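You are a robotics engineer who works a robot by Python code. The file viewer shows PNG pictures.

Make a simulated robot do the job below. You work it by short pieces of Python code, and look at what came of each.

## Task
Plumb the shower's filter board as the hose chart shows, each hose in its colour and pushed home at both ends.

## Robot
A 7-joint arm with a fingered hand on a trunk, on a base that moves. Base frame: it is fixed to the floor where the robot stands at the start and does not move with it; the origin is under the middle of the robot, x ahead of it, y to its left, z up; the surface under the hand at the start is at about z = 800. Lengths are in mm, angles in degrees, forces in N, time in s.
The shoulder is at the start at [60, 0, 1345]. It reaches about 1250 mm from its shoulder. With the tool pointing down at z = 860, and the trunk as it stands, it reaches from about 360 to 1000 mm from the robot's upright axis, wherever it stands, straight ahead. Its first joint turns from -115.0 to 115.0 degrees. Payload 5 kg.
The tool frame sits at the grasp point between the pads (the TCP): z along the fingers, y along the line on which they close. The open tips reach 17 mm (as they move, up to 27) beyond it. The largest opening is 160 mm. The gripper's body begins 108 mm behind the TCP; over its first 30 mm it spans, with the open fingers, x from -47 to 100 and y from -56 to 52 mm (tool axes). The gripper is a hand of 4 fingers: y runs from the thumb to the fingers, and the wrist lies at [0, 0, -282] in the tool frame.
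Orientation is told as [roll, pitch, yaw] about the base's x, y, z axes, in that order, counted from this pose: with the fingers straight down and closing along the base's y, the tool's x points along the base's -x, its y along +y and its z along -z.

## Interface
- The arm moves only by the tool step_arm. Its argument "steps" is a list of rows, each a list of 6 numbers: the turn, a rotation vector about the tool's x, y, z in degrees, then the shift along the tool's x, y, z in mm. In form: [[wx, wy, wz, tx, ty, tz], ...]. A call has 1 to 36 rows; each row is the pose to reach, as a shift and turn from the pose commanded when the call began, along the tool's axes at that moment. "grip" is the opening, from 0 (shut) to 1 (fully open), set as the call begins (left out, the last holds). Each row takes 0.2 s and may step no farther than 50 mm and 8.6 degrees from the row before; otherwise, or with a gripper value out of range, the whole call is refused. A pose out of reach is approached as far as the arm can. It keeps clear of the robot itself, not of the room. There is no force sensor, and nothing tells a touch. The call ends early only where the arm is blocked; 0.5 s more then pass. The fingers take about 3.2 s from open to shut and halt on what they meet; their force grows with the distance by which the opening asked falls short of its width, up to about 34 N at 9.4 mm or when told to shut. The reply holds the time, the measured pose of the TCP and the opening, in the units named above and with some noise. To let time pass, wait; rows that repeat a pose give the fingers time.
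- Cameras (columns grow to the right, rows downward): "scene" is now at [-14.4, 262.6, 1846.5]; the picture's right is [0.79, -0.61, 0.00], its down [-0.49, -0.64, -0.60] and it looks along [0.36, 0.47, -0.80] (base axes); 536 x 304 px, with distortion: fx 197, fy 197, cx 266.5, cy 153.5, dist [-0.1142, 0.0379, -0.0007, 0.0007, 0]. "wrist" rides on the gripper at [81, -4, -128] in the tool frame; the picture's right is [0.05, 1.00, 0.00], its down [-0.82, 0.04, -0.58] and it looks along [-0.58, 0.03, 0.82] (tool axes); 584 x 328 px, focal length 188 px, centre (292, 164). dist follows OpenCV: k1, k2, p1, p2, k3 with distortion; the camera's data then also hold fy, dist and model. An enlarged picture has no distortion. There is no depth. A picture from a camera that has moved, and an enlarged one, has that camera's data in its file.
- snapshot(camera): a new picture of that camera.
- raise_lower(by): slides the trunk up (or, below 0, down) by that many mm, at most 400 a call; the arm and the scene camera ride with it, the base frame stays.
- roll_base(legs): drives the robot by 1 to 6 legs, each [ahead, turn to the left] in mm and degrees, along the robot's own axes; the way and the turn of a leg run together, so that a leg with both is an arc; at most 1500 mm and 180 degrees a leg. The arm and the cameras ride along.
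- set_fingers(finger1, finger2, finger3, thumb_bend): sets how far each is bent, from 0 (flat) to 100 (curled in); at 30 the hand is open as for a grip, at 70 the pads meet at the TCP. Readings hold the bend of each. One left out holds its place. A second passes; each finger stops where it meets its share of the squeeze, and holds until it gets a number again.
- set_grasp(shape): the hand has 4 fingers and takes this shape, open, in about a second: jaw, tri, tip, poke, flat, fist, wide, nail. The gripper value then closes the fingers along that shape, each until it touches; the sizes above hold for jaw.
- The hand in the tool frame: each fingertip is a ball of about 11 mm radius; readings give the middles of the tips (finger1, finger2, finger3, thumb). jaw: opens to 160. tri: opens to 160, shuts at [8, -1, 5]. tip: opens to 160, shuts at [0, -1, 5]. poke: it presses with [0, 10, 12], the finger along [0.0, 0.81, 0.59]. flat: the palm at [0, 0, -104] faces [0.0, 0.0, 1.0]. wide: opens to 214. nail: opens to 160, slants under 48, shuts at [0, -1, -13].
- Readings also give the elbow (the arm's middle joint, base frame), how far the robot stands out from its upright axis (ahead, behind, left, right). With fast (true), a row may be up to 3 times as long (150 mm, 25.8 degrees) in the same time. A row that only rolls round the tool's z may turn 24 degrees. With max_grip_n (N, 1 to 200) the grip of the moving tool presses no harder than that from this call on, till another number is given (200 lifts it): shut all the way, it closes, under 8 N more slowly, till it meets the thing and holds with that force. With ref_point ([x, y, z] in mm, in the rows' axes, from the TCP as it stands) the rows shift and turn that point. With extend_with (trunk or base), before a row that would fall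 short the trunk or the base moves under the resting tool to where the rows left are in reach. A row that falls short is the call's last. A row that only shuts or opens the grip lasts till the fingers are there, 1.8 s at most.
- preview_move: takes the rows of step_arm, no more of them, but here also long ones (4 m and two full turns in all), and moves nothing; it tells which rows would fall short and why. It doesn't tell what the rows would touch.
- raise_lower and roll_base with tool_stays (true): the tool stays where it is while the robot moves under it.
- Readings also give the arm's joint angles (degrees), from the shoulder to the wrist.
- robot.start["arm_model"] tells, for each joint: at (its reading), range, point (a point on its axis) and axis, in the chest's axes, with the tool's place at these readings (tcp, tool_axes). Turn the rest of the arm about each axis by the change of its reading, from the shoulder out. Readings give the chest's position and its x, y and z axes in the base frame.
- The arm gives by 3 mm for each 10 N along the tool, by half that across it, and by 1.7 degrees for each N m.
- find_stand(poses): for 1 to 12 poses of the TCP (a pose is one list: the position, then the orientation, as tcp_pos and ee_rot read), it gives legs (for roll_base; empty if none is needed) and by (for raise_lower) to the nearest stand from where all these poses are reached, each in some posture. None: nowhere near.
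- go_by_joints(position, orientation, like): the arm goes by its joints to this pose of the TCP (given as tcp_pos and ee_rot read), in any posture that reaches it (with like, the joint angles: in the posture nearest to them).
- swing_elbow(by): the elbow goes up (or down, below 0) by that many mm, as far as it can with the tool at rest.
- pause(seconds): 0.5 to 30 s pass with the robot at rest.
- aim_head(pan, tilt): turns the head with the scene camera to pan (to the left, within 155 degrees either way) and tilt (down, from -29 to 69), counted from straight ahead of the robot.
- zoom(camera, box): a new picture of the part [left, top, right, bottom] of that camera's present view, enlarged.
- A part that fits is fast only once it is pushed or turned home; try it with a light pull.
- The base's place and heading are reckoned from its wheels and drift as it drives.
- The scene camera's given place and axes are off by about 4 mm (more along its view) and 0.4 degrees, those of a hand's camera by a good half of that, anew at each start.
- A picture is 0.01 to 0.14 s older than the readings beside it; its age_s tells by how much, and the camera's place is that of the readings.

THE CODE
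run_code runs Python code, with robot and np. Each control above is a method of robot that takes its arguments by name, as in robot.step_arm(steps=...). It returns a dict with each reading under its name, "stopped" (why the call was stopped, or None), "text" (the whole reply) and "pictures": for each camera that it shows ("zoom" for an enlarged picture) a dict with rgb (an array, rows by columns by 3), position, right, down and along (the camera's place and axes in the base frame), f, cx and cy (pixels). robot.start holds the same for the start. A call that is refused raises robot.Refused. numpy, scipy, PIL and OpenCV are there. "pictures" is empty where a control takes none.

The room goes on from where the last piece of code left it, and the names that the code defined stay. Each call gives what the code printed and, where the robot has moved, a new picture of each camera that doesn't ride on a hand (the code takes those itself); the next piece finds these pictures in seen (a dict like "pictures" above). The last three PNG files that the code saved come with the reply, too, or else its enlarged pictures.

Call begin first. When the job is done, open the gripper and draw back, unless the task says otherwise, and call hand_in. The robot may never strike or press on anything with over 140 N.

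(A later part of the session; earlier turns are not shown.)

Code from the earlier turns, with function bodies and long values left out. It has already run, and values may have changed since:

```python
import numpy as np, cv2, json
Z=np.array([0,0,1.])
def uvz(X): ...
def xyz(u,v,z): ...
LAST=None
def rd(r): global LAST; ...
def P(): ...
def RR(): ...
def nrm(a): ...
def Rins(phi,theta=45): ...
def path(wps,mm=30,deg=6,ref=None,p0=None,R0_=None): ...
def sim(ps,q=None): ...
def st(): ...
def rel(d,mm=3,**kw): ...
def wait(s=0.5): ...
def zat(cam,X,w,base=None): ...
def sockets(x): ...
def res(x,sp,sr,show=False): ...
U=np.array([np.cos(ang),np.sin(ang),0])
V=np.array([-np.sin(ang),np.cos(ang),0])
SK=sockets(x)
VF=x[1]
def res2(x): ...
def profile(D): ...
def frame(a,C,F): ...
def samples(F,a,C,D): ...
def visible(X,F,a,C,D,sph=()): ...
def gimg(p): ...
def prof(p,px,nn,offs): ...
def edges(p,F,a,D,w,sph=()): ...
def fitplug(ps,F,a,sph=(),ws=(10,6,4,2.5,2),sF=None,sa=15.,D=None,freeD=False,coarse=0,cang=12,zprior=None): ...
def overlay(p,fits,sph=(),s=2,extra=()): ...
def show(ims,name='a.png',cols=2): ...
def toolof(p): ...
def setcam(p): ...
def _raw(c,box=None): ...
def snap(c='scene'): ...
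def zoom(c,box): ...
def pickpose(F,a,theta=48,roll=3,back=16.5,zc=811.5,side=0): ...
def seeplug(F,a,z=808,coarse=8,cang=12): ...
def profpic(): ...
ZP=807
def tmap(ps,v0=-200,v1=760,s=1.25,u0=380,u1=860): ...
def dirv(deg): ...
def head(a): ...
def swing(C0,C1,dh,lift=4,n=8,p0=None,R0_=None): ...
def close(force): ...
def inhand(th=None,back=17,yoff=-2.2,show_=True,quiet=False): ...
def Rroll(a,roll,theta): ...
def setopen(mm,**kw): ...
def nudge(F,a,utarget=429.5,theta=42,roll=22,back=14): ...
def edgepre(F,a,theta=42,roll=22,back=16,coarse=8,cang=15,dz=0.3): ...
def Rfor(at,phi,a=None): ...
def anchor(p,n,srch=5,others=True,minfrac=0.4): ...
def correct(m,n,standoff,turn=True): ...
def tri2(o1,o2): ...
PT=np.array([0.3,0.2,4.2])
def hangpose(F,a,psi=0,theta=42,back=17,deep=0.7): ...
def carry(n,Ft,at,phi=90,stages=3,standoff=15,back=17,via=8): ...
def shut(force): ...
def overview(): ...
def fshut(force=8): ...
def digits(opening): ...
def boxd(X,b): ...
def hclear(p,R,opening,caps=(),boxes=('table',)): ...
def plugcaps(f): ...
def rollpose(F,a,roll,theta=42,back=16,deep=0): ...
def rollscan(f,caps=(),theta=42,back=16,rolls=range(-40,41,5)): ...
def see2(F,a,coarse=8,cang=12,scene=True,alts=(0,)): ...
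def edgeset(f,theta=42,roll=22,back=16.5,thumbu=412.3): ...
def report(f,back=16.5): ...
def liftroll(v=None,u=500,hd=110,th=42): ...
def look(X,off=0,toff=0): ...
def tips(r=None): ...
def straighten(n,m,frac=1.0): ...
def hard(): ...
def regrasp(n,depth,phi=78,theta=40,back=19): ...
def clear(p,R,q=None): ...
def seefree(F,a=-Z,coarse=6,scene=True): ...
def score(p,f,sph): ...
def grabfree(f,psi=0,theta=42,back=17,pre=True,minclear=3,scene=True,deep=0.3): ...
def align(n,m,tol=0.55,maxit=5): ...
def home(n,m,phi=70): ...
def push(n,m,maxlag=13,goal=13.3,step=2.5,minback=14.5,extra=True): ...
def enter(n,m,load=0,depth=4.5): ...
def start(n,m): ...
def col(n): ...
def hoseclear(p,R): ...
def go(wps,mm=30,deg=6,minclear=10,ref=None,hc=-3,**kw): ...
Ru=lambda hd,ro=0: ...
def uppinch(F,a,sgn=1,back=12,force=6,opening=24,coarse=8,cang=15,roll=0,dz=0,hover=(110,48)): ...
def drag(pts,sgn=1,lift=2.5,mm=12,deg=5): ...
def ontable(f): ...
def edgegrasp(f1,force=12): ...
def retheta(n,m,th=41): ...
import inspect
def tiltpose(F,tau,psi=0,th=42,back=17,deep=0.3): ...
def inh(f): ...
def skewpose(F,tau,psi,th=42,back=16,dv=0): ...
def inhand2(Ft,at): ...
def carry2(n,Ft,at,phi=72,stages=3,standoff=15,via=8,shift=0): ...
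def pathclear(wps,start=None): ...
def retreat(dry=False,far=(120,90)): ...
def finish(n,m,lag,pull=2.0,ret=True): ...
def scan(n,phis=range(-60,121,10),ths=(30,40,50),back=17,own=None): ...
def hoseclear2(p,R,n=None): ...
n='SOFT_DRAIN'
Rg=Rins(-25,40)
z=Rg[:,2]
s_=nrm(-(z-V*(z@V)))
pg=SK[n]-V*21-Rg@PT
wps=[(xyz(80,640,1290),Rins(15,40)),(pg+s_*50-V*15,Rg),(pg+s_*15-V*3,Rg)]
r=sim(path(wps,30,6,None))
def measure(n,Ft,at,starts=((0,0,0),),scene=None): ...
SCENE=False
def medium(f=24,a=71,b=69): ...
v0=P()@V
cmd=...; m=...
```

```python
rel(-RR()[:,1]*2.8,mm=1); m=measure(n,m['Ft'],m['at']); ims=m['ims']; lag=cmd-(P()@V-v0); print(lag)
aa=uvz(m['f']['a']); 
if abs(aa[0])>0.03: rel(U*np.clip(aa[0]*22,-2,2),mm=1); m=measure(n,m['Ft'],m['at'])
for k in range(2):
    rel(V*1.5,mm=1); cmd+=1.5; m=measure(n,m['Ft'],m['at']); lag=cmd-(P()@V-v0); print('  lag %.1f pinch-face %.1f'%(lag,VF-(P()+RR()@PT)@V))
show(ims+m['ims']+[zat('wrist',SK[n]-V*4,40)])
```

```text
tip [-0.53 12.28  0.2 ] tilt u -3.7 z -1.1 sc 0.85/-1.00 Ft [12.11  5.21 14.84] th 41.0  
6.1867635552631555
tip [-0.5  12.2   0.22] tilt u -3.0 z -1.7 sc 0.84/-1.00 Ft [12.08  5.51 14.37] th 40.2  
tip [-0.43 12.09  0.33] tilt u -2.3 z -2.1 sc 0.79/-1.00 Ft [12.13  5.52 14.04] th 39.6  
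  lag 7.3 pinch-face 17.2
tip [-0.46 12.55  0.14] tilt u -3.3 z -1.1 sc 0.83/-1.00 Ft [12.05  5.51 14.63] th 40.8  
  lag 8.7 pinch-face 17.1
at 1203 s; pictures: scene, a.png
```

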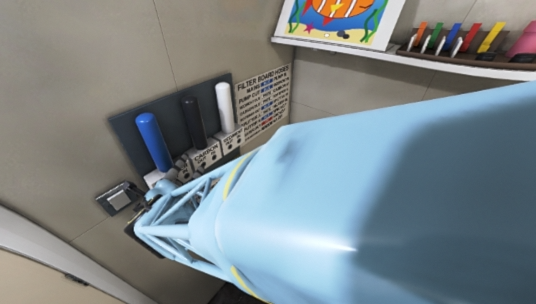

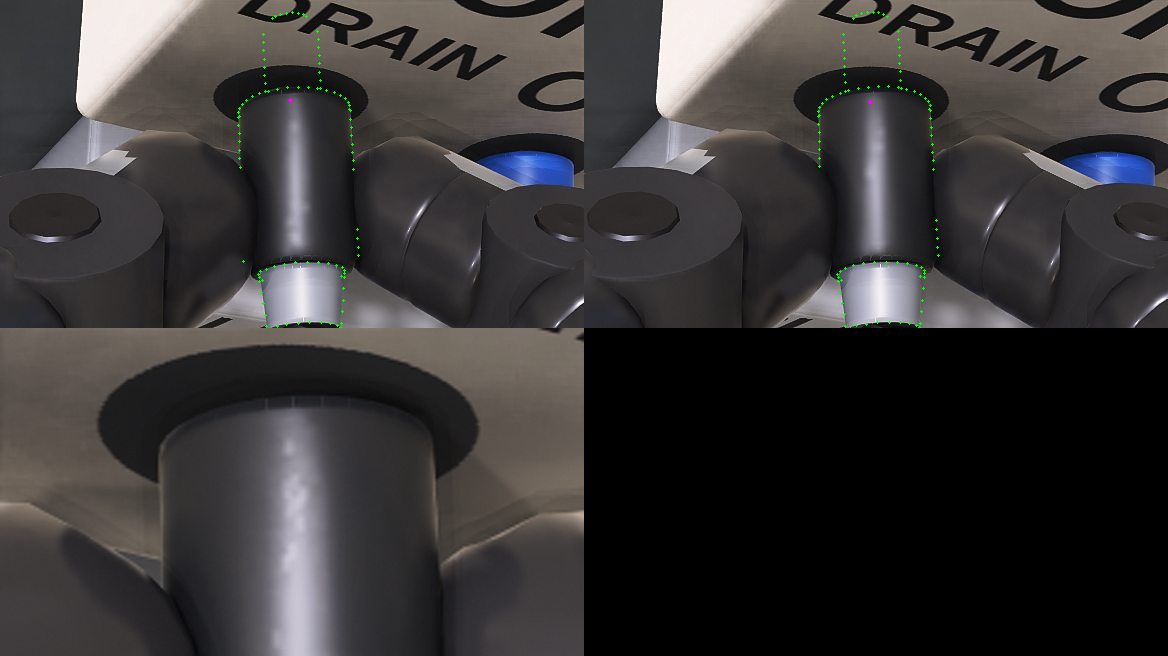

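```python
rel(-V*8.5,mm=2); setopen(24,max_grip_n=200)
m=regrasp(n,12.6,-27,40,back=22)
setopen(7,max_grip_n=200); T=np.array(LAST['fingertips']); print(T.tolist()); m=measure(n,m['Ft'],m['at'])
show(m['ims']+[snap('wrist')])
```

```text
tip [-0.04 13.05  0.15] tilt u -0.9 z 3.6 sc 0.91/-1.00 Ft [14.53  0.1  23.51] th 43.8  
pinch off [-0.99 -0.37  3.43]
tip [ 0.33 13.49 -0.3 ] tilt u -1.0 z 4.3 sc 0.90/-1.00 Ft [17.37 -0.8  21.71] th 44.4  
[[30.1, 94.9, 3.5], [-0.3, 13.4, 6.2], [-29.4, 93.7, 3.5], [0.5, -16.8, 4.1]]
tip [ 0.22 13.36  0.15] tilt u -0.5 z 4.5 sc 0.95/-1.00 Ft [17.4  -0.04 21.47] th 44.3
at 1213 s; pictures: scene, a.png
```

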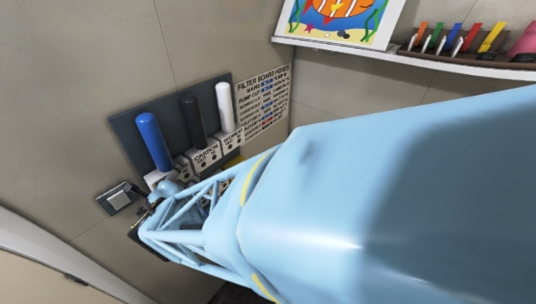

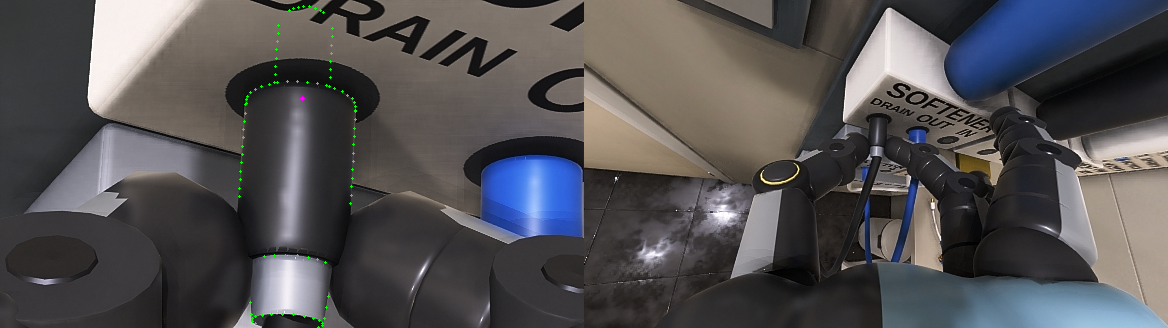

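```python
rd(robot.set_fingers(finger1=0,finger3=0)); m=measure(n,m['Ft'],m['at'])
v0=P()@V; cmd=0
for k in range(5):
    rel(V*2+Z*(0.5 if k<3 else 0),mm=1); cmd+=2; m=measure(n,m['Ft'],m['at']); lag=cmd-(P()@V-v0); print('  lag %.1f pinch-face %.1f'%(lag,VF-(P()+RR()@PT)@V))
    if lag>8.5: break
show(m['ims']+[zat('wrist',SK[n]-V*4,40)])
```

```text
tip [ 0.14 13.21  0.2 ] tilt u -0.4 z 4.1 sc 0.94/-1.00 Ft [17.44 -0.09 21.26] th 43.9  
tip [ 0.21 13.2   0.03] tilt u 0.0 z 3.3 sc 0.95/-1.00 Ft [16.97 -0.09 21.05] th 43.1  
  lag 1.7 pinch-face 23.8
tip [ 0.19 13.83  0.16] tilt u 0.4 z 2.4 sc 0.88/-1.00 Ft [16.45 -0.07 20.76] th 42.3  
  lag 2.8 pinch-face 22.9
tip [ 0.24 13.93  0.05] tilt u 0.6 z 1.5 sc 0.96/-1.00 Ft [16.02 -0.07 20.74] th 41.4  
  lag 4.5 pinch-face 22.6
tip [ 0.03 14.17  0.26] tilt u -0.1 z 1.4 sc 1.00/-1.00 Ft [15.3  -0.03 20.38] th 41.6  
  lag 4.9 pinch-face 21.0
tip [ 1.46 14.46 -2.49] tilt u 1.0 z -1.1 sc 0.89/-1.00 Ft [12.67 -0.1  20.25] th 38.8  
  lag 5.2 pinch-face 19.3
at 1220 s; pictures: scene, a.png
```

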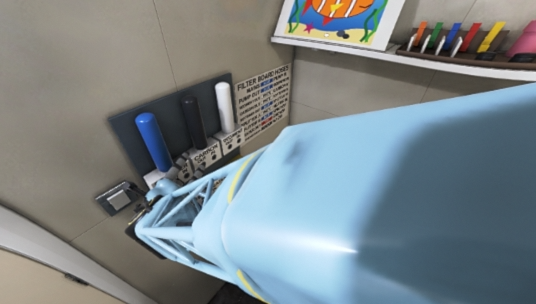

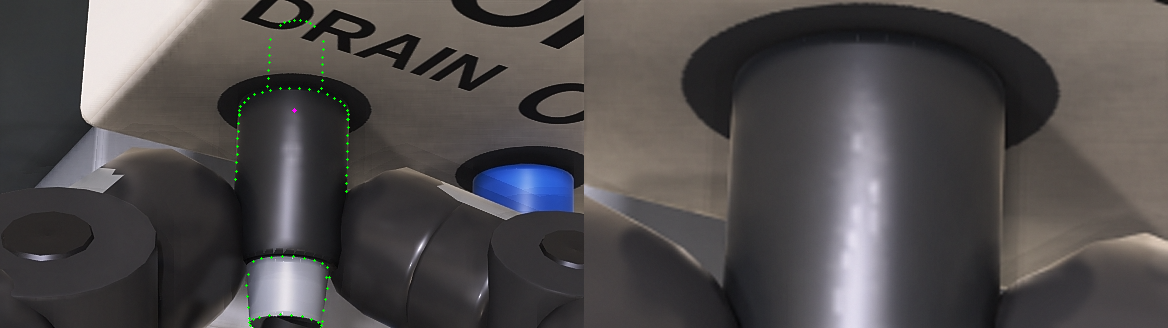

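```python
rel(-V*4.5,mm=1.5); m=measure(n,m['Ft'],m['at']); setopen(24,max_grip_n=200); wait(1); m=measure(n,m['Ft'],m['at']); i1=zat('wrist',SK[n]-V*4,40)
z=RR()[:,2]; s_=nrm(-(z-V*(z@V)))
go([(P()-V*3+s_*18,None)],mm=5,minclear=0); m=measure(n,RR().T@(SK[n]-P()),RR().T@V); i2=zat('wrist',SK[n]-V*4,40)
show([i1,i2,m['ims'][0],zat('wrist',SK['SOFT_OUT']-V*4,40)])
```

```text
tip [ 1.63 14.64 -2.72] tilt u 0.9 z -0.8 sc 0.94/-1.00 Ft [12.58 -0.07 20.84] th 39.1  
tip [ 1.45 13.9  -2.43] tilt u 1.8 z -0.8 sc 0.96/-1.00 Ft [10.63 -0.55 17.9 ] th 38.6  
tip [ 1.66 14.26 -3.16] tilt u 1.3 z -0.5 sc 0.96/-1.00 Ft [-1.55 -2.03 32.3 ] th 39.0
at 1227 s; pictures: scene, a.png
```

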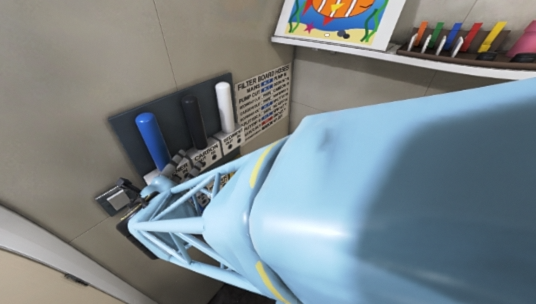

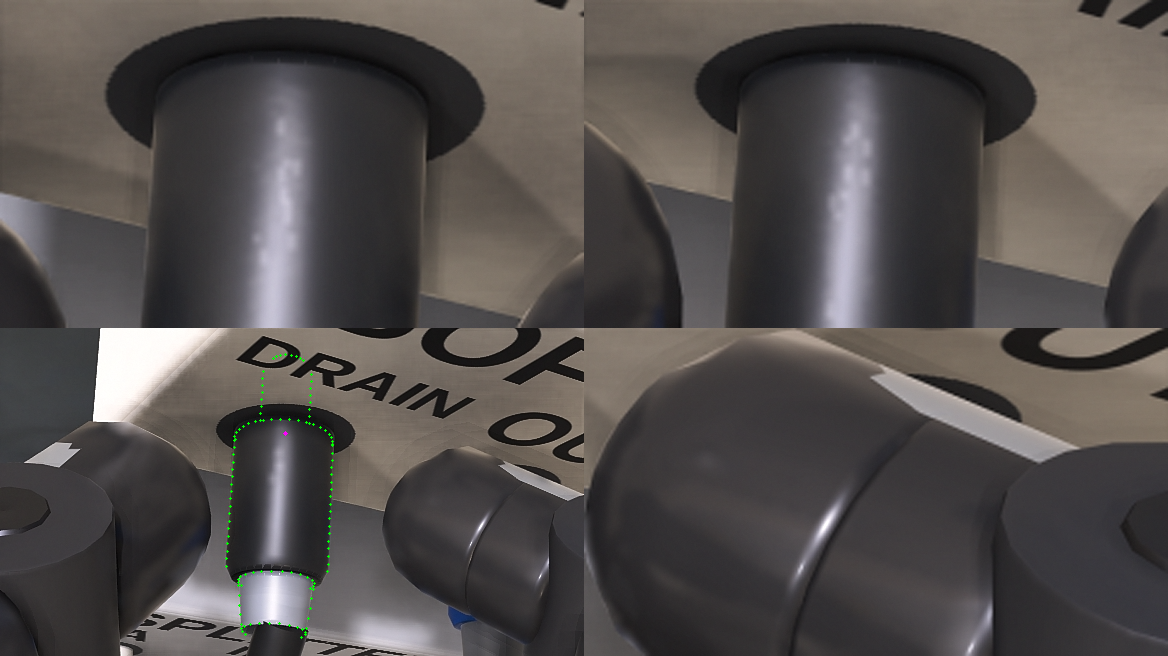

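```python
def scan(n,phis=range(-60,121,10),ths=(30,40,50),back=18):
    for th in ths:
        row=[]
        for ph in phis:
            Rg=Rins(ph,th); p=SK[n]-V*back-Rg@PT; h=hoseclear2(p,Rg,n); c=clear(p,Rg); row.append('%d:(%.0f %s|%.0f %s)'%(ph,c[0],c[1],h[0],h[1]))
        print(th,' '.join(row))
scan('SOFT_OUT',range(10,100,10),(40,))
n='SOFT_OUT'; Rg=Rins(55,40); z=Rg[:,2]; s_=nrm(-(z-V*(z@V))); pg=SK[n]-V*22-Rg@PT
go([(P()+Z*30-V*15,None),(xyz(80,640,1290),Rins(15,40)),(pg+s_*50-V*10,Rg),(pg+s_*15-V*2,Rg)],mm=15,deg=5,minclear=3); st()
m=measure(n,RR().T@(SK[n]-P()),RR().T@V); show(m['ims']+[zat('wrist',SK[n]-V*4,40)])
```

```text
40 10:(2 row1|-1 black) 20:(2 row1|2 black) 30:(3 row1|3 black) 40:(3 row1|6 black) 50:(3 row1|10 black) 60:(3 row1|11 b1) 70:(3 row2|11 b1) 80:(2 row2|11 b1) 90:(2 row2|11 b1)
uvz [  88.47  672.32 1231.8 ] q [ 24.   53.1  93.4 128.3 -41.    1.9 134.3] elbow [ 452.14   67.83 1465.8 ] open 24.7 stop None t 1231.7
tip [-0.86 13.5  -0.26] tilt u -0.4 z 3.1 sc 0.92/-1.00 Ft [ 2.31  2.45 33.36] th 41.2
at 1232 s; pictures: scene, a.png
```

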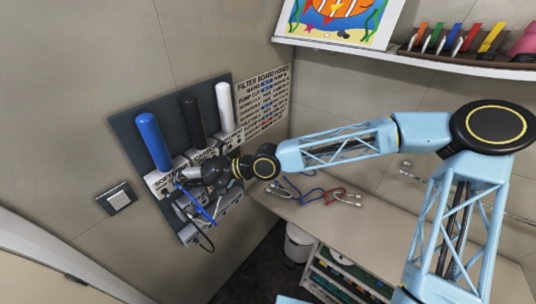

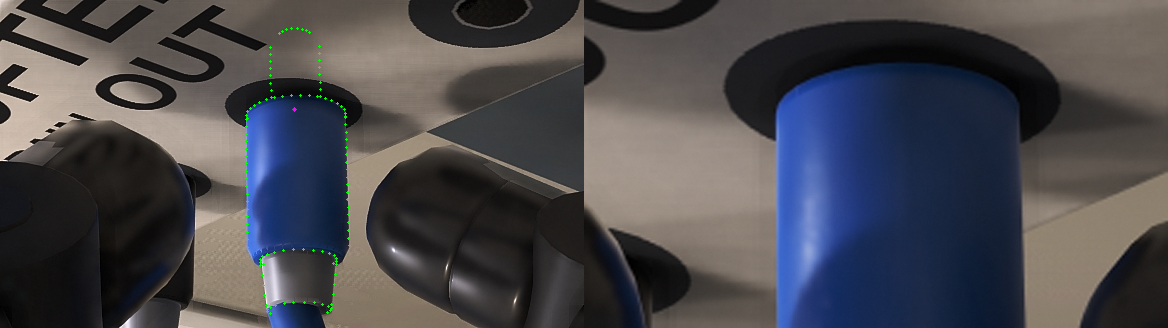

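```python
def gapim(n): return zat('wrist',SK[n]-V*4,40)
def shove(n,m,maxlag=8.5,minback=17.5,N=7):
    v0=P()@V; cmd=0; lag=0
    for k in range(N):
        aa=uvz(m['f']['a']); lat=np.clip(0.5*25*np.array([aa[0],aa[2]]),-0.7,0.7)*(m['sc']>0.6)
        rel(V*2+U*lat[0]+Z*lat[1],mm=1); cmd+=2; m=measure(n,m['Ft'],m['at']); lag=cmd-(P()@V-v0); pf=VF-(P()+RR()@PT)@V; print('  lag %.1f pinch-face %.1f'%(lag,pf))
        if lag>maxlag or pf<minback: break
    return m,lag
def seat(n,phi,theta=40,back=22.5,depth=13.5):
    setopen(24,max_grip_n=200); m=regrasp(n,depth,phi,theta,back=back); hard(); m=measure(n,m['Ft'],m['at'])
    m,lag=shove(n,m); i0=gapim(n)
    rel(-V*max(lag-0.5,0),mm=2); setopen(24,max_grip_n=200); wait(0.5); m=measure(n,RR().T@(SK[n]-P()),RR().T@V)
    return m,[i0,gapim(n)]
m,ims=seat(n,55); show(ims+m['ims'])
```

```text
tip [ 0.64 12.24  0.38] tilt u -1.3 z 0.9 sc 0.60/-1.00 Ft [16.23  0.66 20.53] th 39.4  
pinch off [ 1.65  1.03 -1.04]
hard gap 32.4 [[30.4, 126.2, -17.0], [-0.2, 16.2, 6.1], [-29.5, 126.0, -15.6], [-0.1, -16.2, 3.0]]
tip [-0.54 13.34  0.11] tilt u -0.9 z 3.1 sc 0.82/-1.00 Ft [16.01  0.33 21.82] th 41.1  
tip [-1.03 13.5  -0.27] tilt u -1.4 z 2.3 sc 0.87/-1.00 Ft [15.8   0.69 21.34] th 40.3  
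  lag 1.7 pinch-face 23.6
tip [-0.82 13.47 -0.12] tilt u -1.3 z 2.2 sc 0.88/-1.00 Ft [15.75  0.78 21.03] th 40.4  
  lag 3.5 pinch-face 23.4
tip [-0.44 14.03 -0.05] tilt u -1.1 z 0.7 sc 0.77/-1.00 Ft [15.61  1.31 20.91] th 39.7  
  lag 4.5 pinch-face 22.5
tip [-0.98 14.54 -0.48] tilt u -0.4 z 0.9 sc 0.75/-1.00 Ft [15.44  1.52 20.87] th 40.4  
  lag 5.7 pinch-face 21.6
tip [-1.39 14.94 -0.84] tilt u -0.1 z 0.6 sc 0.71/-1.00 Ft [15.21  1.74 20.96] th 40.5  
  lag 7.4 pinch-face 21.4
tip [-0.76 14.52 -0.42] tilt u -0.1 z 0.1 sc 0.72/-1.00 Ft [15.04  1.92 20.65] th 40.3  
  lag 9.7 pinch-face 21.6
tip [-0.62 14.46 -0.29] tilt u -0.2 z 0.8 sc 0.89/-1.00 Ft [14.48  3.4  21.49] th 40.3
at 1248 s; pictures: scene, a.png
```

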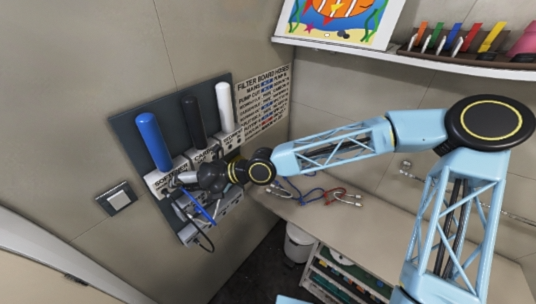

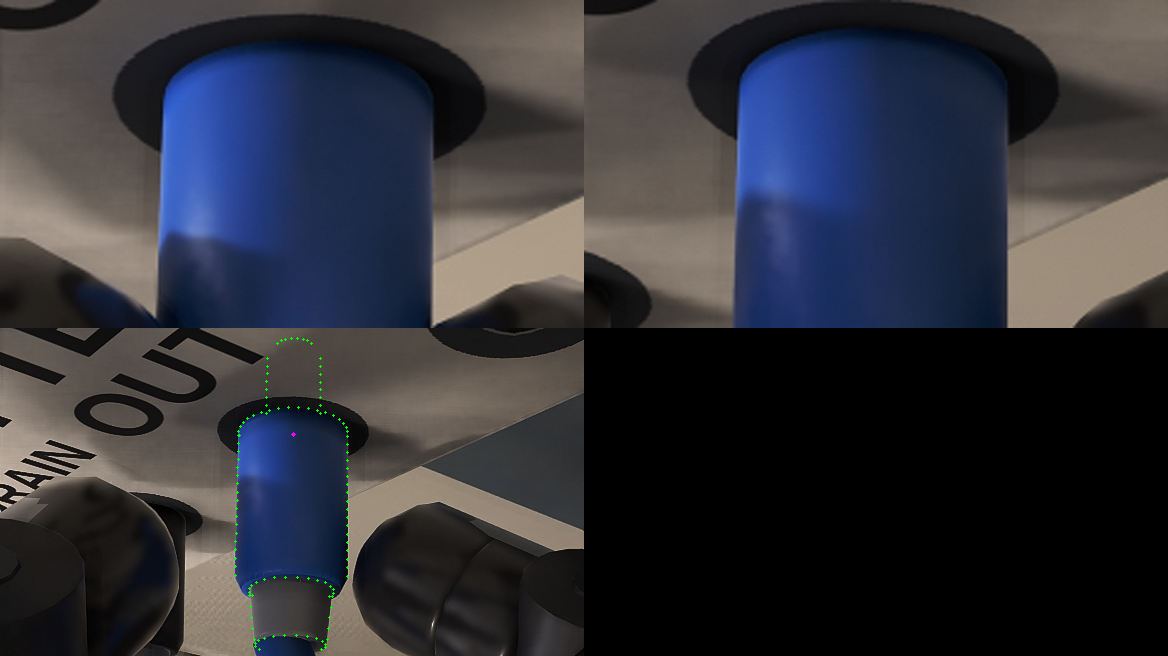

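```python
retreat()
for k in ('HEAT_IN','SPL_IN','SPL_A','WASTE'): print(k); scan(k,range(-60,131,10),(40,),back=20)
```

```text
retreat clearance 2.3 [[33.0, -24.0, 17.0], [66.0, -60.0, 46.0], [99.0, -90.0, 68.0]]
HEAT_IN
40 -60:(5 row2|-29 b1) -50:(5 row2|-17 b1) -40:(5 row2|-6 w1) -30:(5 row2|-3 w1) -20:(5 row2|-0 w1) -10:(4 row2|2 w1) 0:(4 row2|5 w1) 10:(4 row2|7 w1) 20:(4 row2|8 w1) 30:(5 row2|10 w1) 40:(5 row2|10 w1) 50:(5 row2|10 w1) 60:(5 row2|10 w1) 70:(5 row2|8 w1) 80:(4 row3|6 w1) 90:(4 row3|4 w1) 100:(4 row3|2 w1) 110:(4 row3|0 w1) 120:(4 row3|-2 w1) 130:(4 row3|-6 w1)
SPL_IN
40 -60:(5 row2|-40 black) -50:(5 row2|-50 black) -40:(5 row2|-53 black) -30:(5 row2|-41 black) -20:(5 row2|-37 b1) -10:(4 row2|-42 b1) 0:(4 row2|-35 b1) 10:(4 row2|-24 b1) 20:(4 row2|-11 b1) 30:(5 row2|-9 w1) 40:(5 row2|-1 w1) 50:(5 row2|1 w1) 60:(5 row2|5 w1) 70:(5 row2|8 w1) 80:(4 row3|4 w1) 90:(4 row3|-0 w1) 100:(4 row3|3 w1) 110:(4 row3|-1 w1) 120:(4 row3|-6 w1) 130:(4 row3|-11 w1)
SPL_A
40 -60:(5 row2|-6 black) -50:(5 row2|-17 black) -40:(5 row2|-29 black) -30:(5 row2|-42 black) -20:(5 row2|-55 black) -10:(4 row2|-51 black) 0:(4 row2|-37 black) 10:(4 row2|-41 b1) 20:(4 row2|-40 b1) 30:(5 row2|-34 b1) 40:(5 row2|-26 b1) 50:(5 row2|-21 b1) 60:(5 row2|-16 b1) 70:(5 row2|-12 w1) 80:(4 row3|-14 w1) 90:(4 row3|-13 w1) 100:(4 row3|-6 w1) 110:(4 row3|1 w1) 120:(4 row3|3 b1) 130:(4 row3|-4 b1)
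WASTE
40 -60:(5 row3|-16 black) -50:(5 row3|-12 black) -40:(5 row3|-12 w1) -30:(5 row3|-24 black) -20:(5 row3|-38 black) -10:(5 row3|-49 black) 0:(4 row3|-50 black) 10:(4 row3|-38 black) 20:(4 row3|-24 black) 30:(5 row3|-10 black) 40:(5 row3|2 black) 50:(5 row3|10 black) 60:(5 row3|10 black) 70:(5 row3|10 black) 80:(5 row3|10 black) 90:(5 row3|10 black) 100:(5 row3|10 black) 110:(5 row3|10 black) 120:(5 row3|10 black) 130:(5 row3|10 black)
at 1252 s; pictures: scene
```

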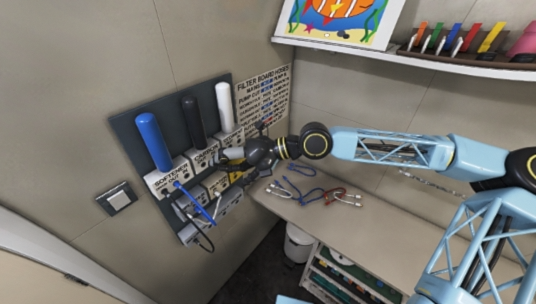

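```python
def side(Rg): z=Rg[:,2]; return nrm(-(z-V*(z@V)))
n='HEAT_IN'; Rg=Rins(55,40); s_=side(Rg); pg=SK[n]-V*22-Rg@PT
go([(pg+s_*70-V*50,Rg),(pg+s_*15-V*2,Rg)],mm=15,deg=5,minclear=3); st()
m=measure(n,RR().T@(SK[n]-P()),RR().T@V); w=snap('wrist'); show(m['ims']+[gapim(n),w,zat('wrist',SK['SPL_IN']-V*10,40,w)])
```

```text
uvz [ 220.86  671.98 1060.2 ] q [ 27.2  79.2  82.9 122.9 -54.5  11.6 119.5] elbow [ 546.73   38.52 1254.  ] open 23.4 stop None t 1256.6
tip [ 2.74 14.8   2.18] tilt u 7.4 z 5.9 sc 0.88/-1.00 Ft [ 4.33 -0.85 31.99] th 49.6
at 1257 s; pictures: scene, a.png
```

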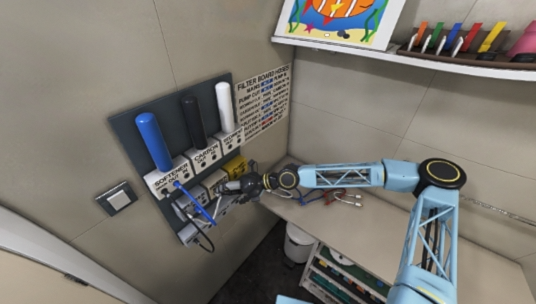

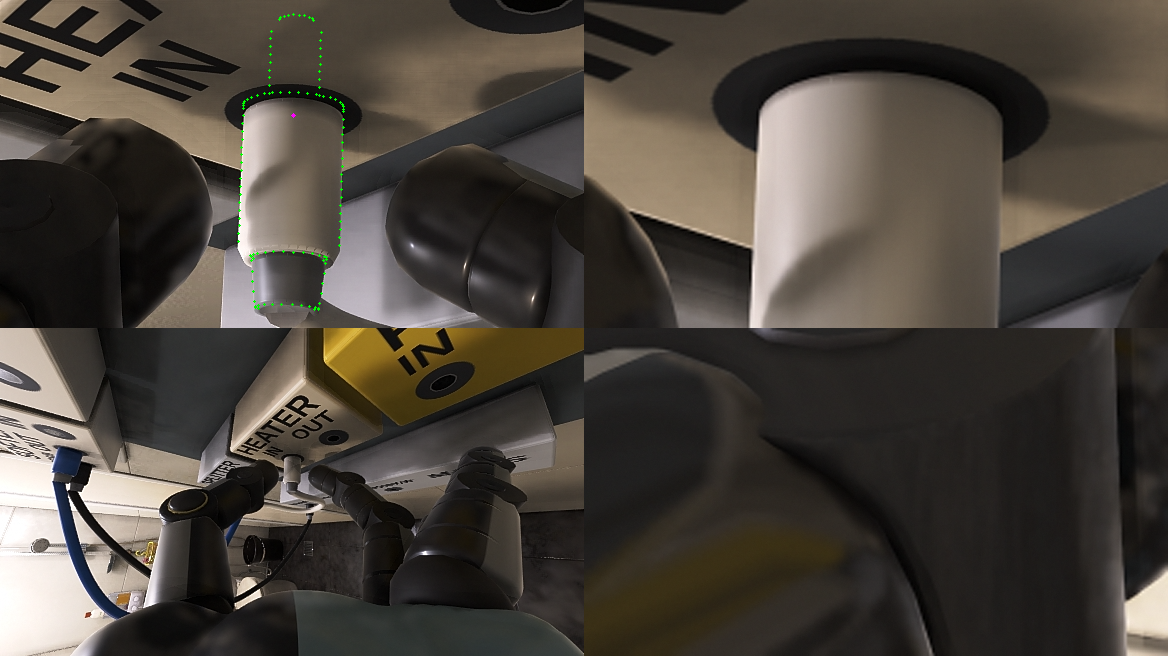

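```python
m,ims=seat(n,55,depth=14); show(ims+m['ims'])
```

```text
tip [-0.1  13.43 -0.08] tilt u 0.2 z 0.2 sc 0.85/-1.00 Ft [13.6   0.15 21.41] th 40.6  
pinch off [-1.34 -0.    0.13]
tip [-0.36 13.5  -0.27] tilt u -0.1 z -0.0 sc 0.85/-1.00 Ft [15.08  0.58 20.94] th 40.2  
hard gap 31.4 [[29.8, 126.3, -16.2], [-0.5, 15.8, 5.1], [-30.5, 125.6, -16.6], [0.5, -15.6, 3.5]]
tip [-0.45 13.34 -0.21] tilt u -1.6 z -0.0 sc 0.96/-1.00 Ft [15.05  0.87 19.66] th 39.1  
tip [-0.27 13.22 -0.17] tilt u -1.4 z 0.0 sc 0.93/-1.00 Ft [15.04  0.9  19.16] th 39.3  
  lag 1.8 pinch-face 22.6
tip [-0.34 13.41 -0.16] tilt u -1.3 z 0.5 sc 0.94/-1.00 Ft [14.89  0.9  19.17] th 39.6  
  lag 2.8 pinch-face 21.7
tip [-0.19 13.79  0.11] tilt u -0.7 z 1.1 sc 0.82/-1.00 Ft [15.06  1.06 18.7 ] th 40.5  
  lag 3.9 pinch-face 20.7
tip [-0.62 14.29 -0.25] tilt u -0.2 z 1.3 sc 0.88/-1.00 Ft [14.67  1.09 19.42] th 41.0  
  lag 5.7 pinch-face 20.5
tip [ 0.   13.93  0.12] tilt u -0.4 z 0.7 sc 0.92/-1.00 Ft [14.56  1.33 18.84] th 40.6  
  lag 6.9 pinch-face 19.8
tip [-0.22 14.14 -0.05] tilt u -0.3 z 0.3 sc 0.96/-1.00 Ft [14.28  1.55 18.86] th 40.6  
  lag 8.6 pinch-face 19.4
tip [-0.26 14.06 -0.14] tilt u -0.3 z -0.0 sc 0.86/-1.00 Ft [14.28  2.02 17.31] th 40.1
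at 1274 s; pictures: scene, a.png
```

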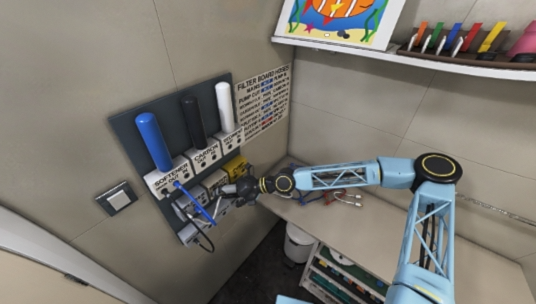

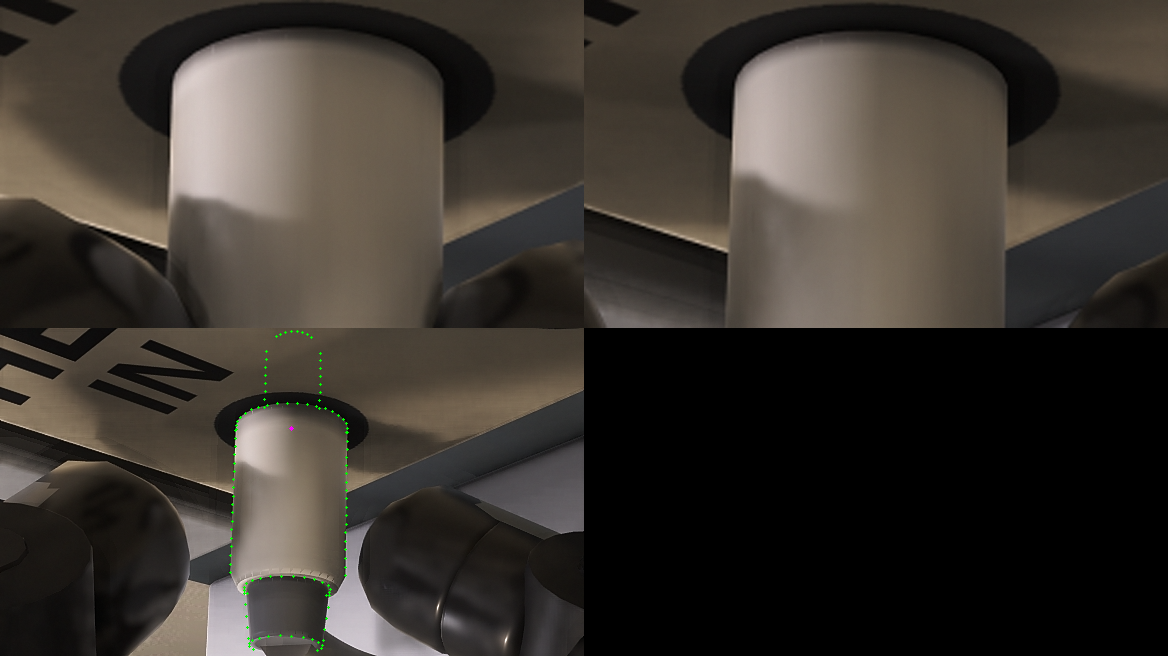

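```python
retreat()
n='SPL_IN'; Rg=Rins(72,40); s_=side(Rg); pg=SK[n]-V*22-Rg@PT
go([(pg+s_*100-V*85,Rg),(pg+s_*45-V*65,Rg),(pg+s_*38-V*22,Rg),(pg+s_*18-V*6,Rg)],mm=12,deg=5,minclear=3); st()
m=measure(n,RR().T@(SK[n]-P()),RR().T@V); w=snap('wrist'); show(m['ims']+[gapim(n),w,zat('wrist',SK['SPL_A']-V*4,35,w)])
```

```text
retreat clearance 2.2 [[33.0, -24.0, 17.0], [66.0, -60.0, 46.0], [98.0, -90.0, 69.0]]
uvz [ 126.64  665.54 1054.  ] q [ 22.8  84.3  78.3 128.7 -46.4  -1.6 119.5] elbow [ 549.32   74.6  1214.8 ] open 24.5 stop None t 1282.9
tip [ 5.05 15.21  1.65] tilt u 10.4 z 1.7 sc 0.83/-1.00 Ft [ 7.58 -1.96 37.85] th 50.4
at 1283 s; pictures: scene, a.png
```

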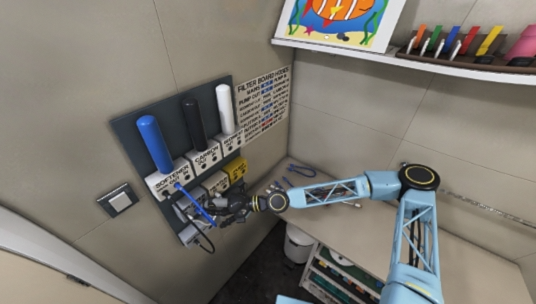

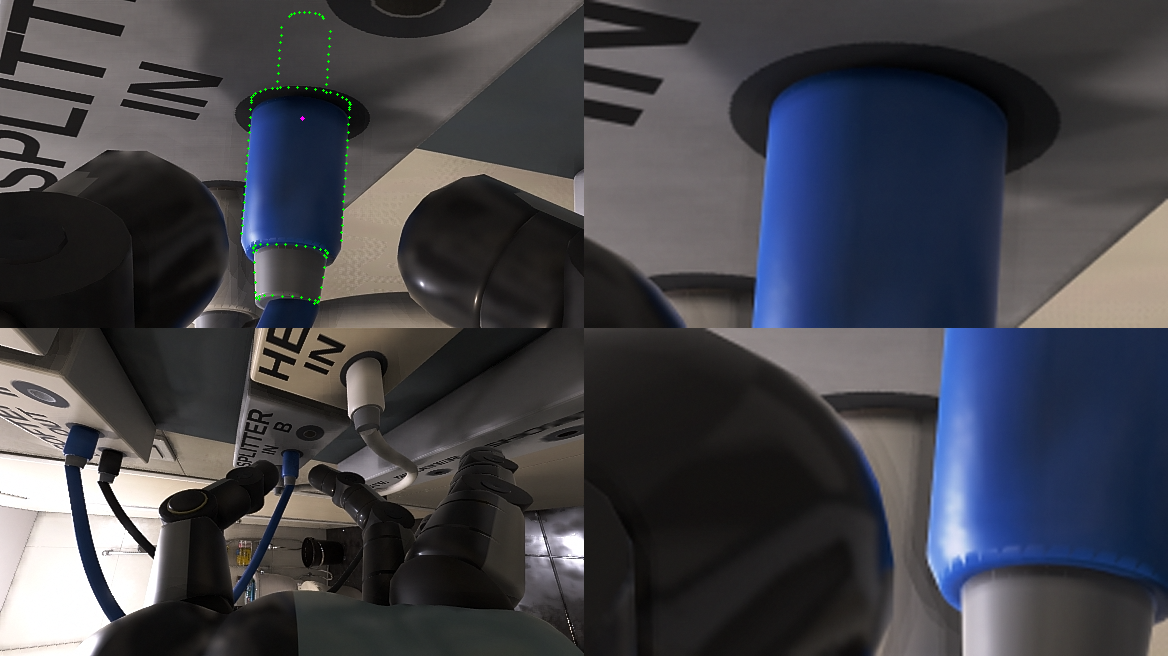

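```python
go([(pg+s_*38-V*22,Rg),(pg+s_*45-V*65,Rg)],mm=12,deg=5,minclear=3)
w=snap('wrist'); i1=zat('wrist',SK['SPL_A']-V*4,24,w)
n='WASTE'; Rg2=Rins(85,40); s2=side(Rg2); pg2=SK[n]-V*22-Rg2@PT
go([(xyz(170,590,900),Rg2),(pg2+s2*50-V*20,Rg2),(pg2+s2*15-V*2,Rg2)],mm=15,deg=5,minclear=3); st()
m=measure(n,RR().T@(SK[n]-P()),RR().T@V); w=snap('wrist'); show([i1,gapim(n),w,zat('wrist',SK['SPL_A']-V*4,35,w)])
```

```text
uvz [ 64.22 670.16 881.1 ] q [ 20.3 109.4  65.4 121.4  79.3   6.4 -22.9] elbow [514.87  93.15 993.7 ] open 24.5 stop None t 1294.3
tip [-1.17 14.63 -0.18] tilt u 0.1 z -1.1 sc 0.86/-1.00 Ft [ 4.68 -1.64 33.76] th 39.8
at 1295 s; pictures: scene, a.png
```

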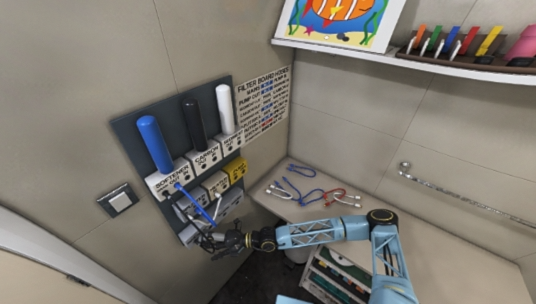

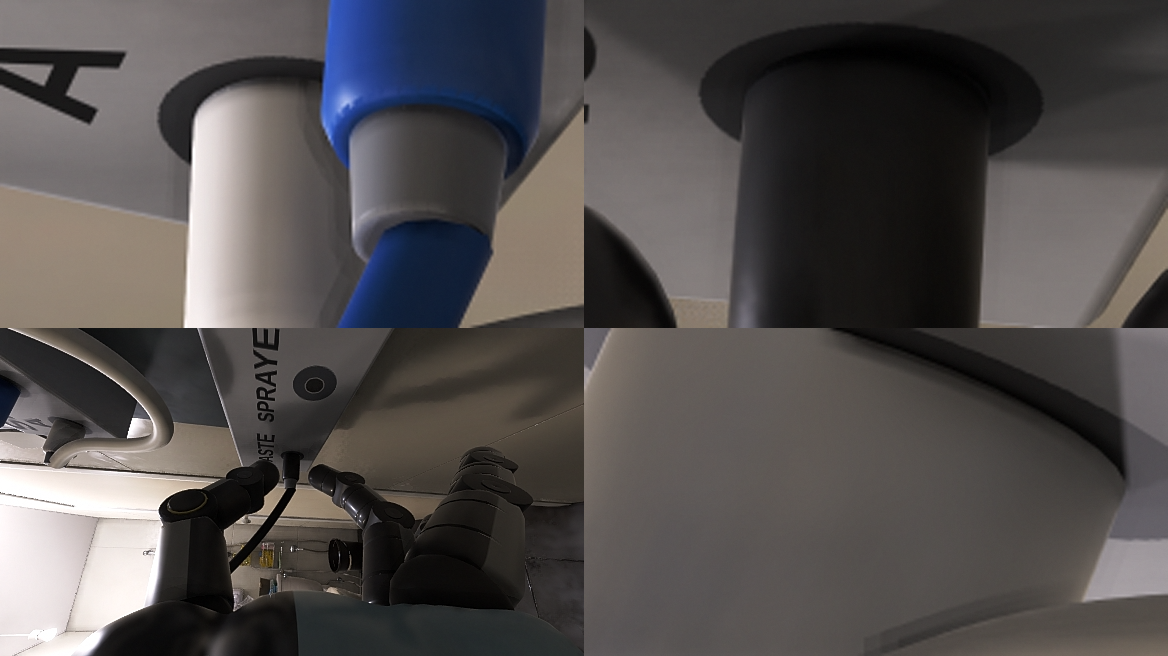

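```python
m,ims=seat(n,85,depth=14)
def bright(p,g=0.55): return (255*(p['rgb']/255.)**g).astype(np.uint8)
show([bright(i) for i in ims]+m['ims'])
```

```text
tip [-0.57 14.17 -0.11] tilt u -0.5 z -1.3 sc 0.81/-1.00 Ft [13.82 -1.21 20.95] th 39.8  
pinch off [-0.87 -1.8  -0.54]
tip [-1.76 14.64 -0.22] tilt u -0.9 z -1.3 sc 0.81/-1.00 Ft [14.8   0.4  20.72] th 39.4  
hard gap 31.1 [[29.0, 126.1, -16.2], [0.4, 14.3, 5.8], [-30.1, 125.7, -16.2], [0.6, -16.8, 2.6]]
tip [-0.81 14.25 -0.19] tilt u -0.8 z -1.5 sc 0.88/-1.00 Ft [15.03  0.48 19.73] th 39.5  
tip [-0.96 14.51 -0.15] tilt u -0.1 z -1.2 sc 0.87/-1.00 Ft [14.87  0.56 19.71] th 40.2  
  lag 1.6 pinch-face 20.6
tip [-1.07 14.51 -0.1 ] tilt u -0.4 z -1.0 sc 0.85/-1.00 Ft [14.71  0.56 19.5 ] th 40.1  
  lag 3.5 pinch-face 20.5
tip [-0.79 14.3  -0.16] tilt u -0.7 z -0.9 sc 0.88/-1.00 Ft [14.75  0.63 18.84] th 39.8  
  lag 5.2 pinch-face 20.2
tip [-1.49 14.6  -0.06] tilt u -0.9 z -0.3 sc 0.80/-1.00 Ft [14.51  0.53 18.76] th 39.7  
  lag 6.3 pinch-face 19.4
tip [-1.64 14.83 -0.17] tilt u -0.4 z -0.0 sc 0.87/-1.00 Ft [14.67  0.59 18.2 ] th 40.3  
  lag 7.5 pinch-face 18.5
tip [-1.7  14.85 -0.17] tilt u -0.4 z -0.1 sc 0.83/-1.00 Ft [14.66  0.7  17.66] th 40.3  
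  lag 9.6 pinch-face 18.6
tip [-0.2  13.98 -0.05] tilt u -0.6 z -0.9 sc 0.82/-1.00 Ft [13.69  0.12 18.25] th 39.7
at 1312 s; pictures: scene, a.png
```

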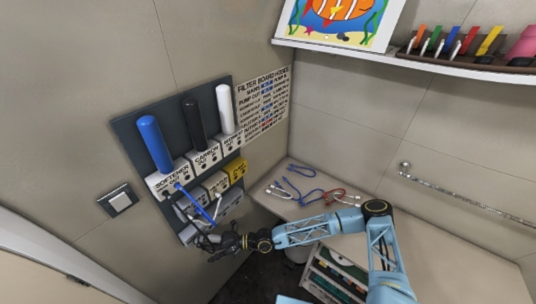

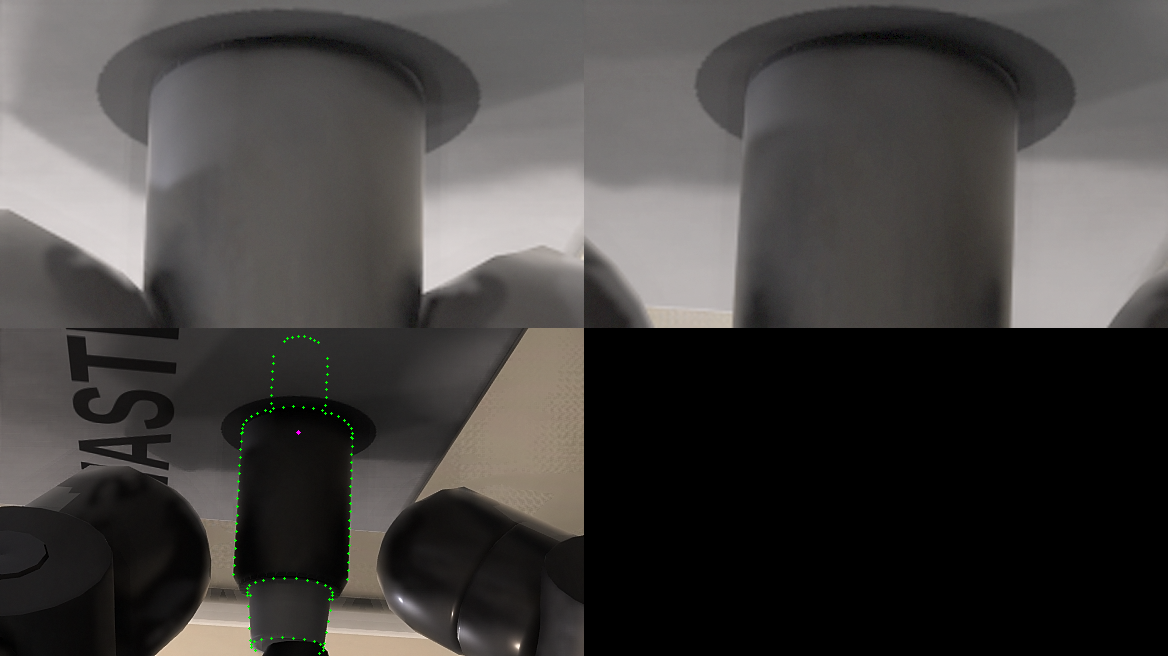

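```python
retreat()
go([(xyz(280,520,1000),Rins(80,45)),(xyz(380,450,1120),Rroll(dirv(110),-40,60))],mm=30,deg=7)
w,s=overview(); look(xyz(560,757,1250)); ch=zat('scene',xyz(560,757,1270),100); look(xyz(620,330,800))
show([tmap(w),tmap(s),ch],cols=1)
```

```text
retreat clearance 4.1 [[40.0, -24.0, 4.0], [80.0, -60.0, 7.0], [119.0, -90.0, 11.0]]
at 1327 s; pictures: scene, a.png
```

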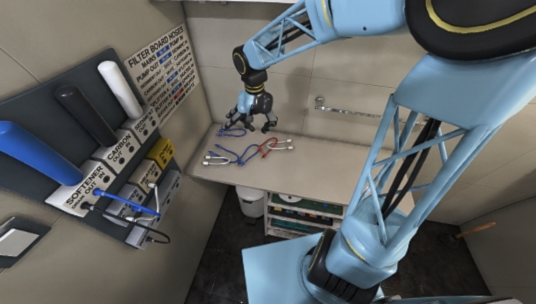

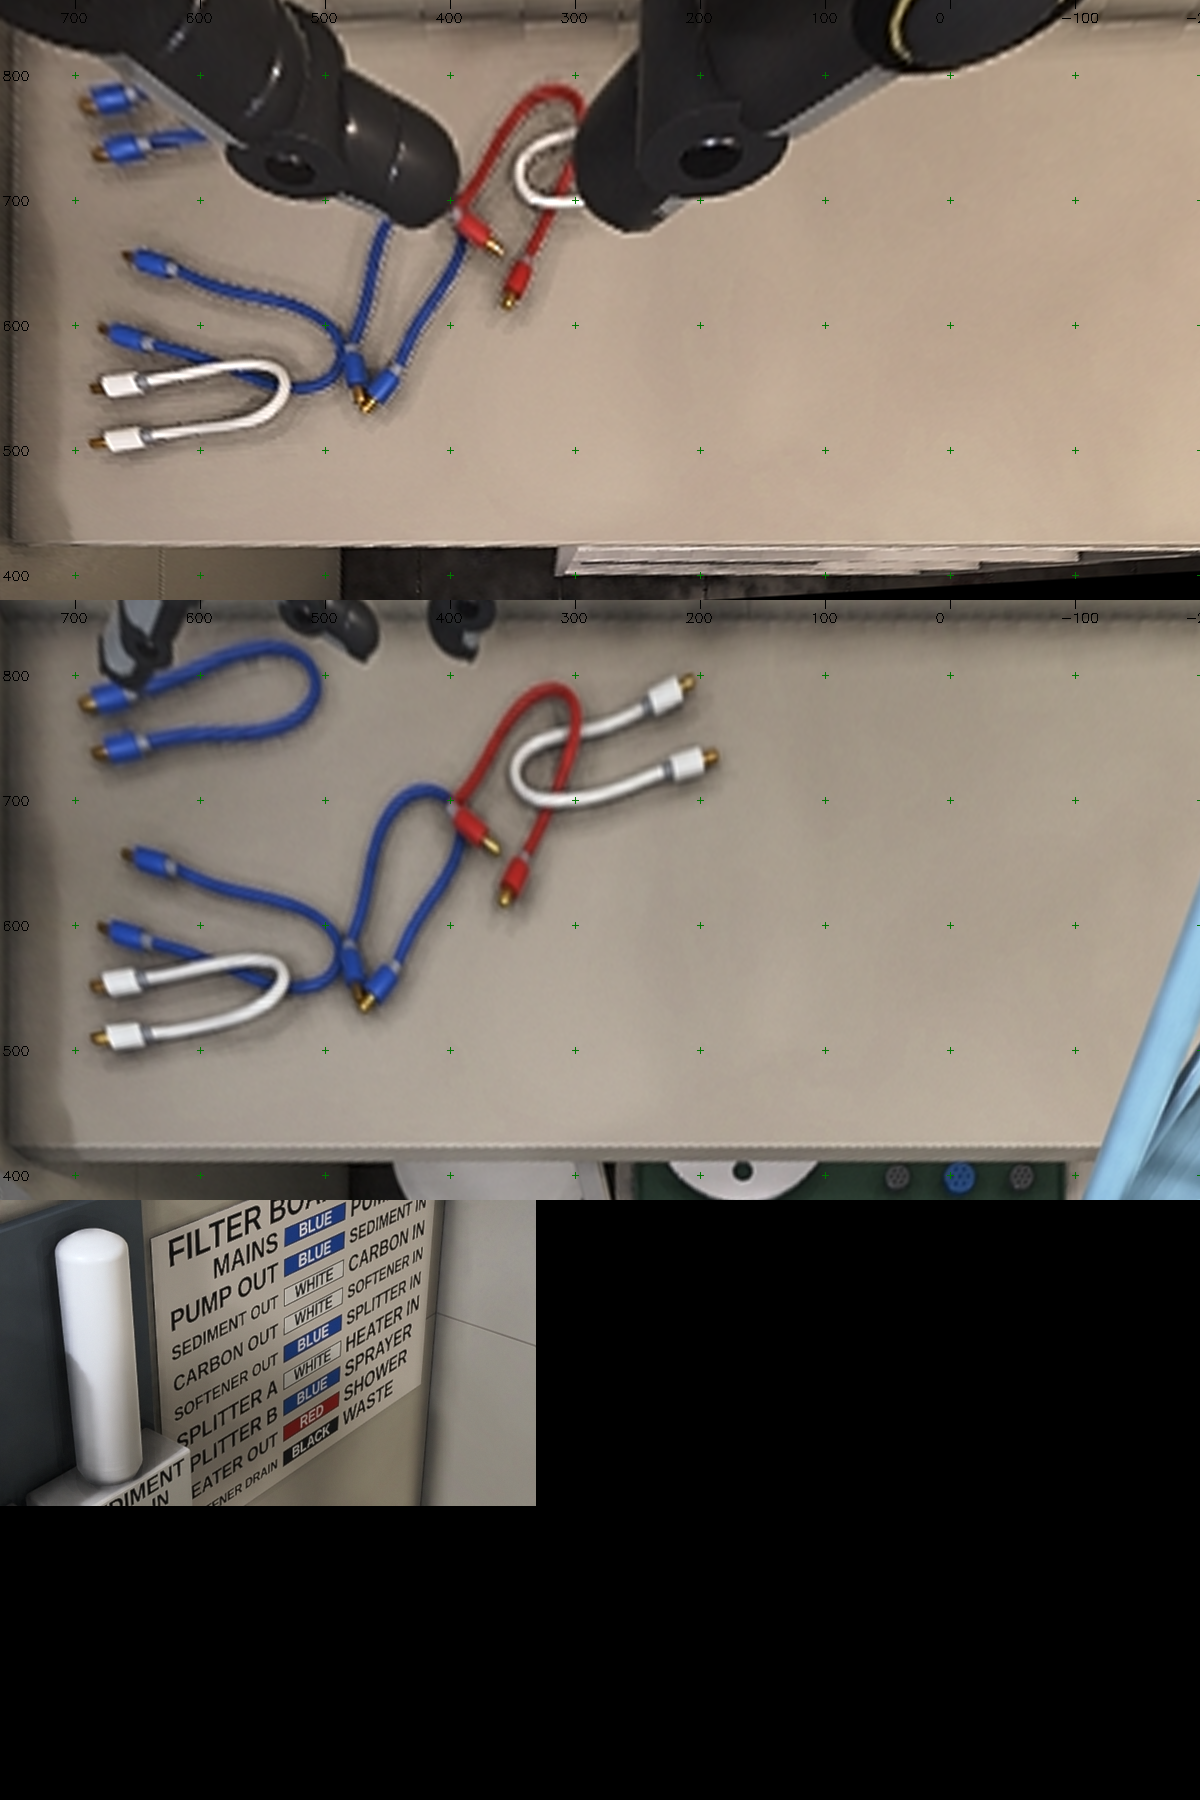

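```python
ims=uppinch(xyz(508,674,ZP),dirv(92),sgn=-1,hover=(90,48),dz=0.3); show(ims)
```

```text
plug [506.06 667.3  810.71] head 101.6 pitch 0.0 sc 0.61
uvz [508.77 656.51 818.68] q [  -0.3   69.8   52.4   82.1  -60.9   58.7 -100.5] elbow [ 476.63  253.49 1323.9 ] open 23.6 stop None t 1334.2
gap 34.7 [[30.4, 122.9, -12.6], [-1.0, 15.9, 5.1], [-30.1, 124.0, -15.0], [0.2, -18.8, 5.6]]
at 1338 s; pictures: scene, a.png
```

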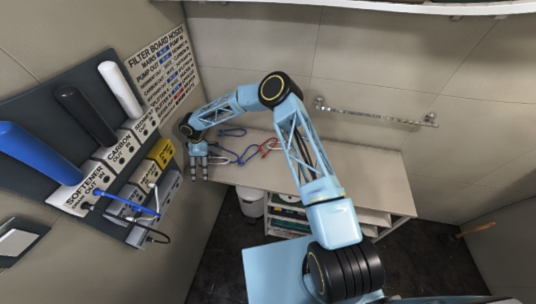

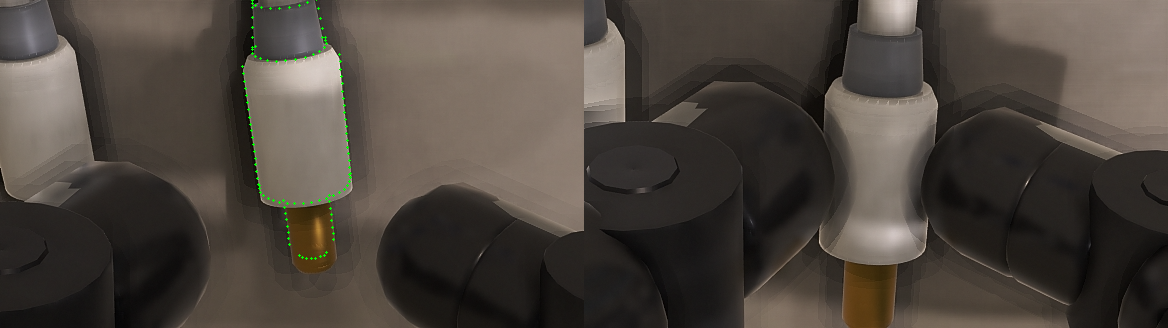

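```python
drag([(485,625,108),(455,595,118),(430,612,120)],sgn=-1)
w=snap('wrist'); look(xyz(480,600,800)); s=zat('scene',xyz(480,600,800),110); show([w,s,zat('wrist',P()+RR()@np.array([0,0,9]),98,w)])
```

```text
gap 34.7
uvz [428.9  612.28 821.2 ] q [   2.6   65.8   54.    97.1  -64.9   54.2 -107.8] elbow [ 475.56  223.84 1356.2 ] open 129.5 stop None t 1340.5
at 1342 s; pictures: scene, a.png
```

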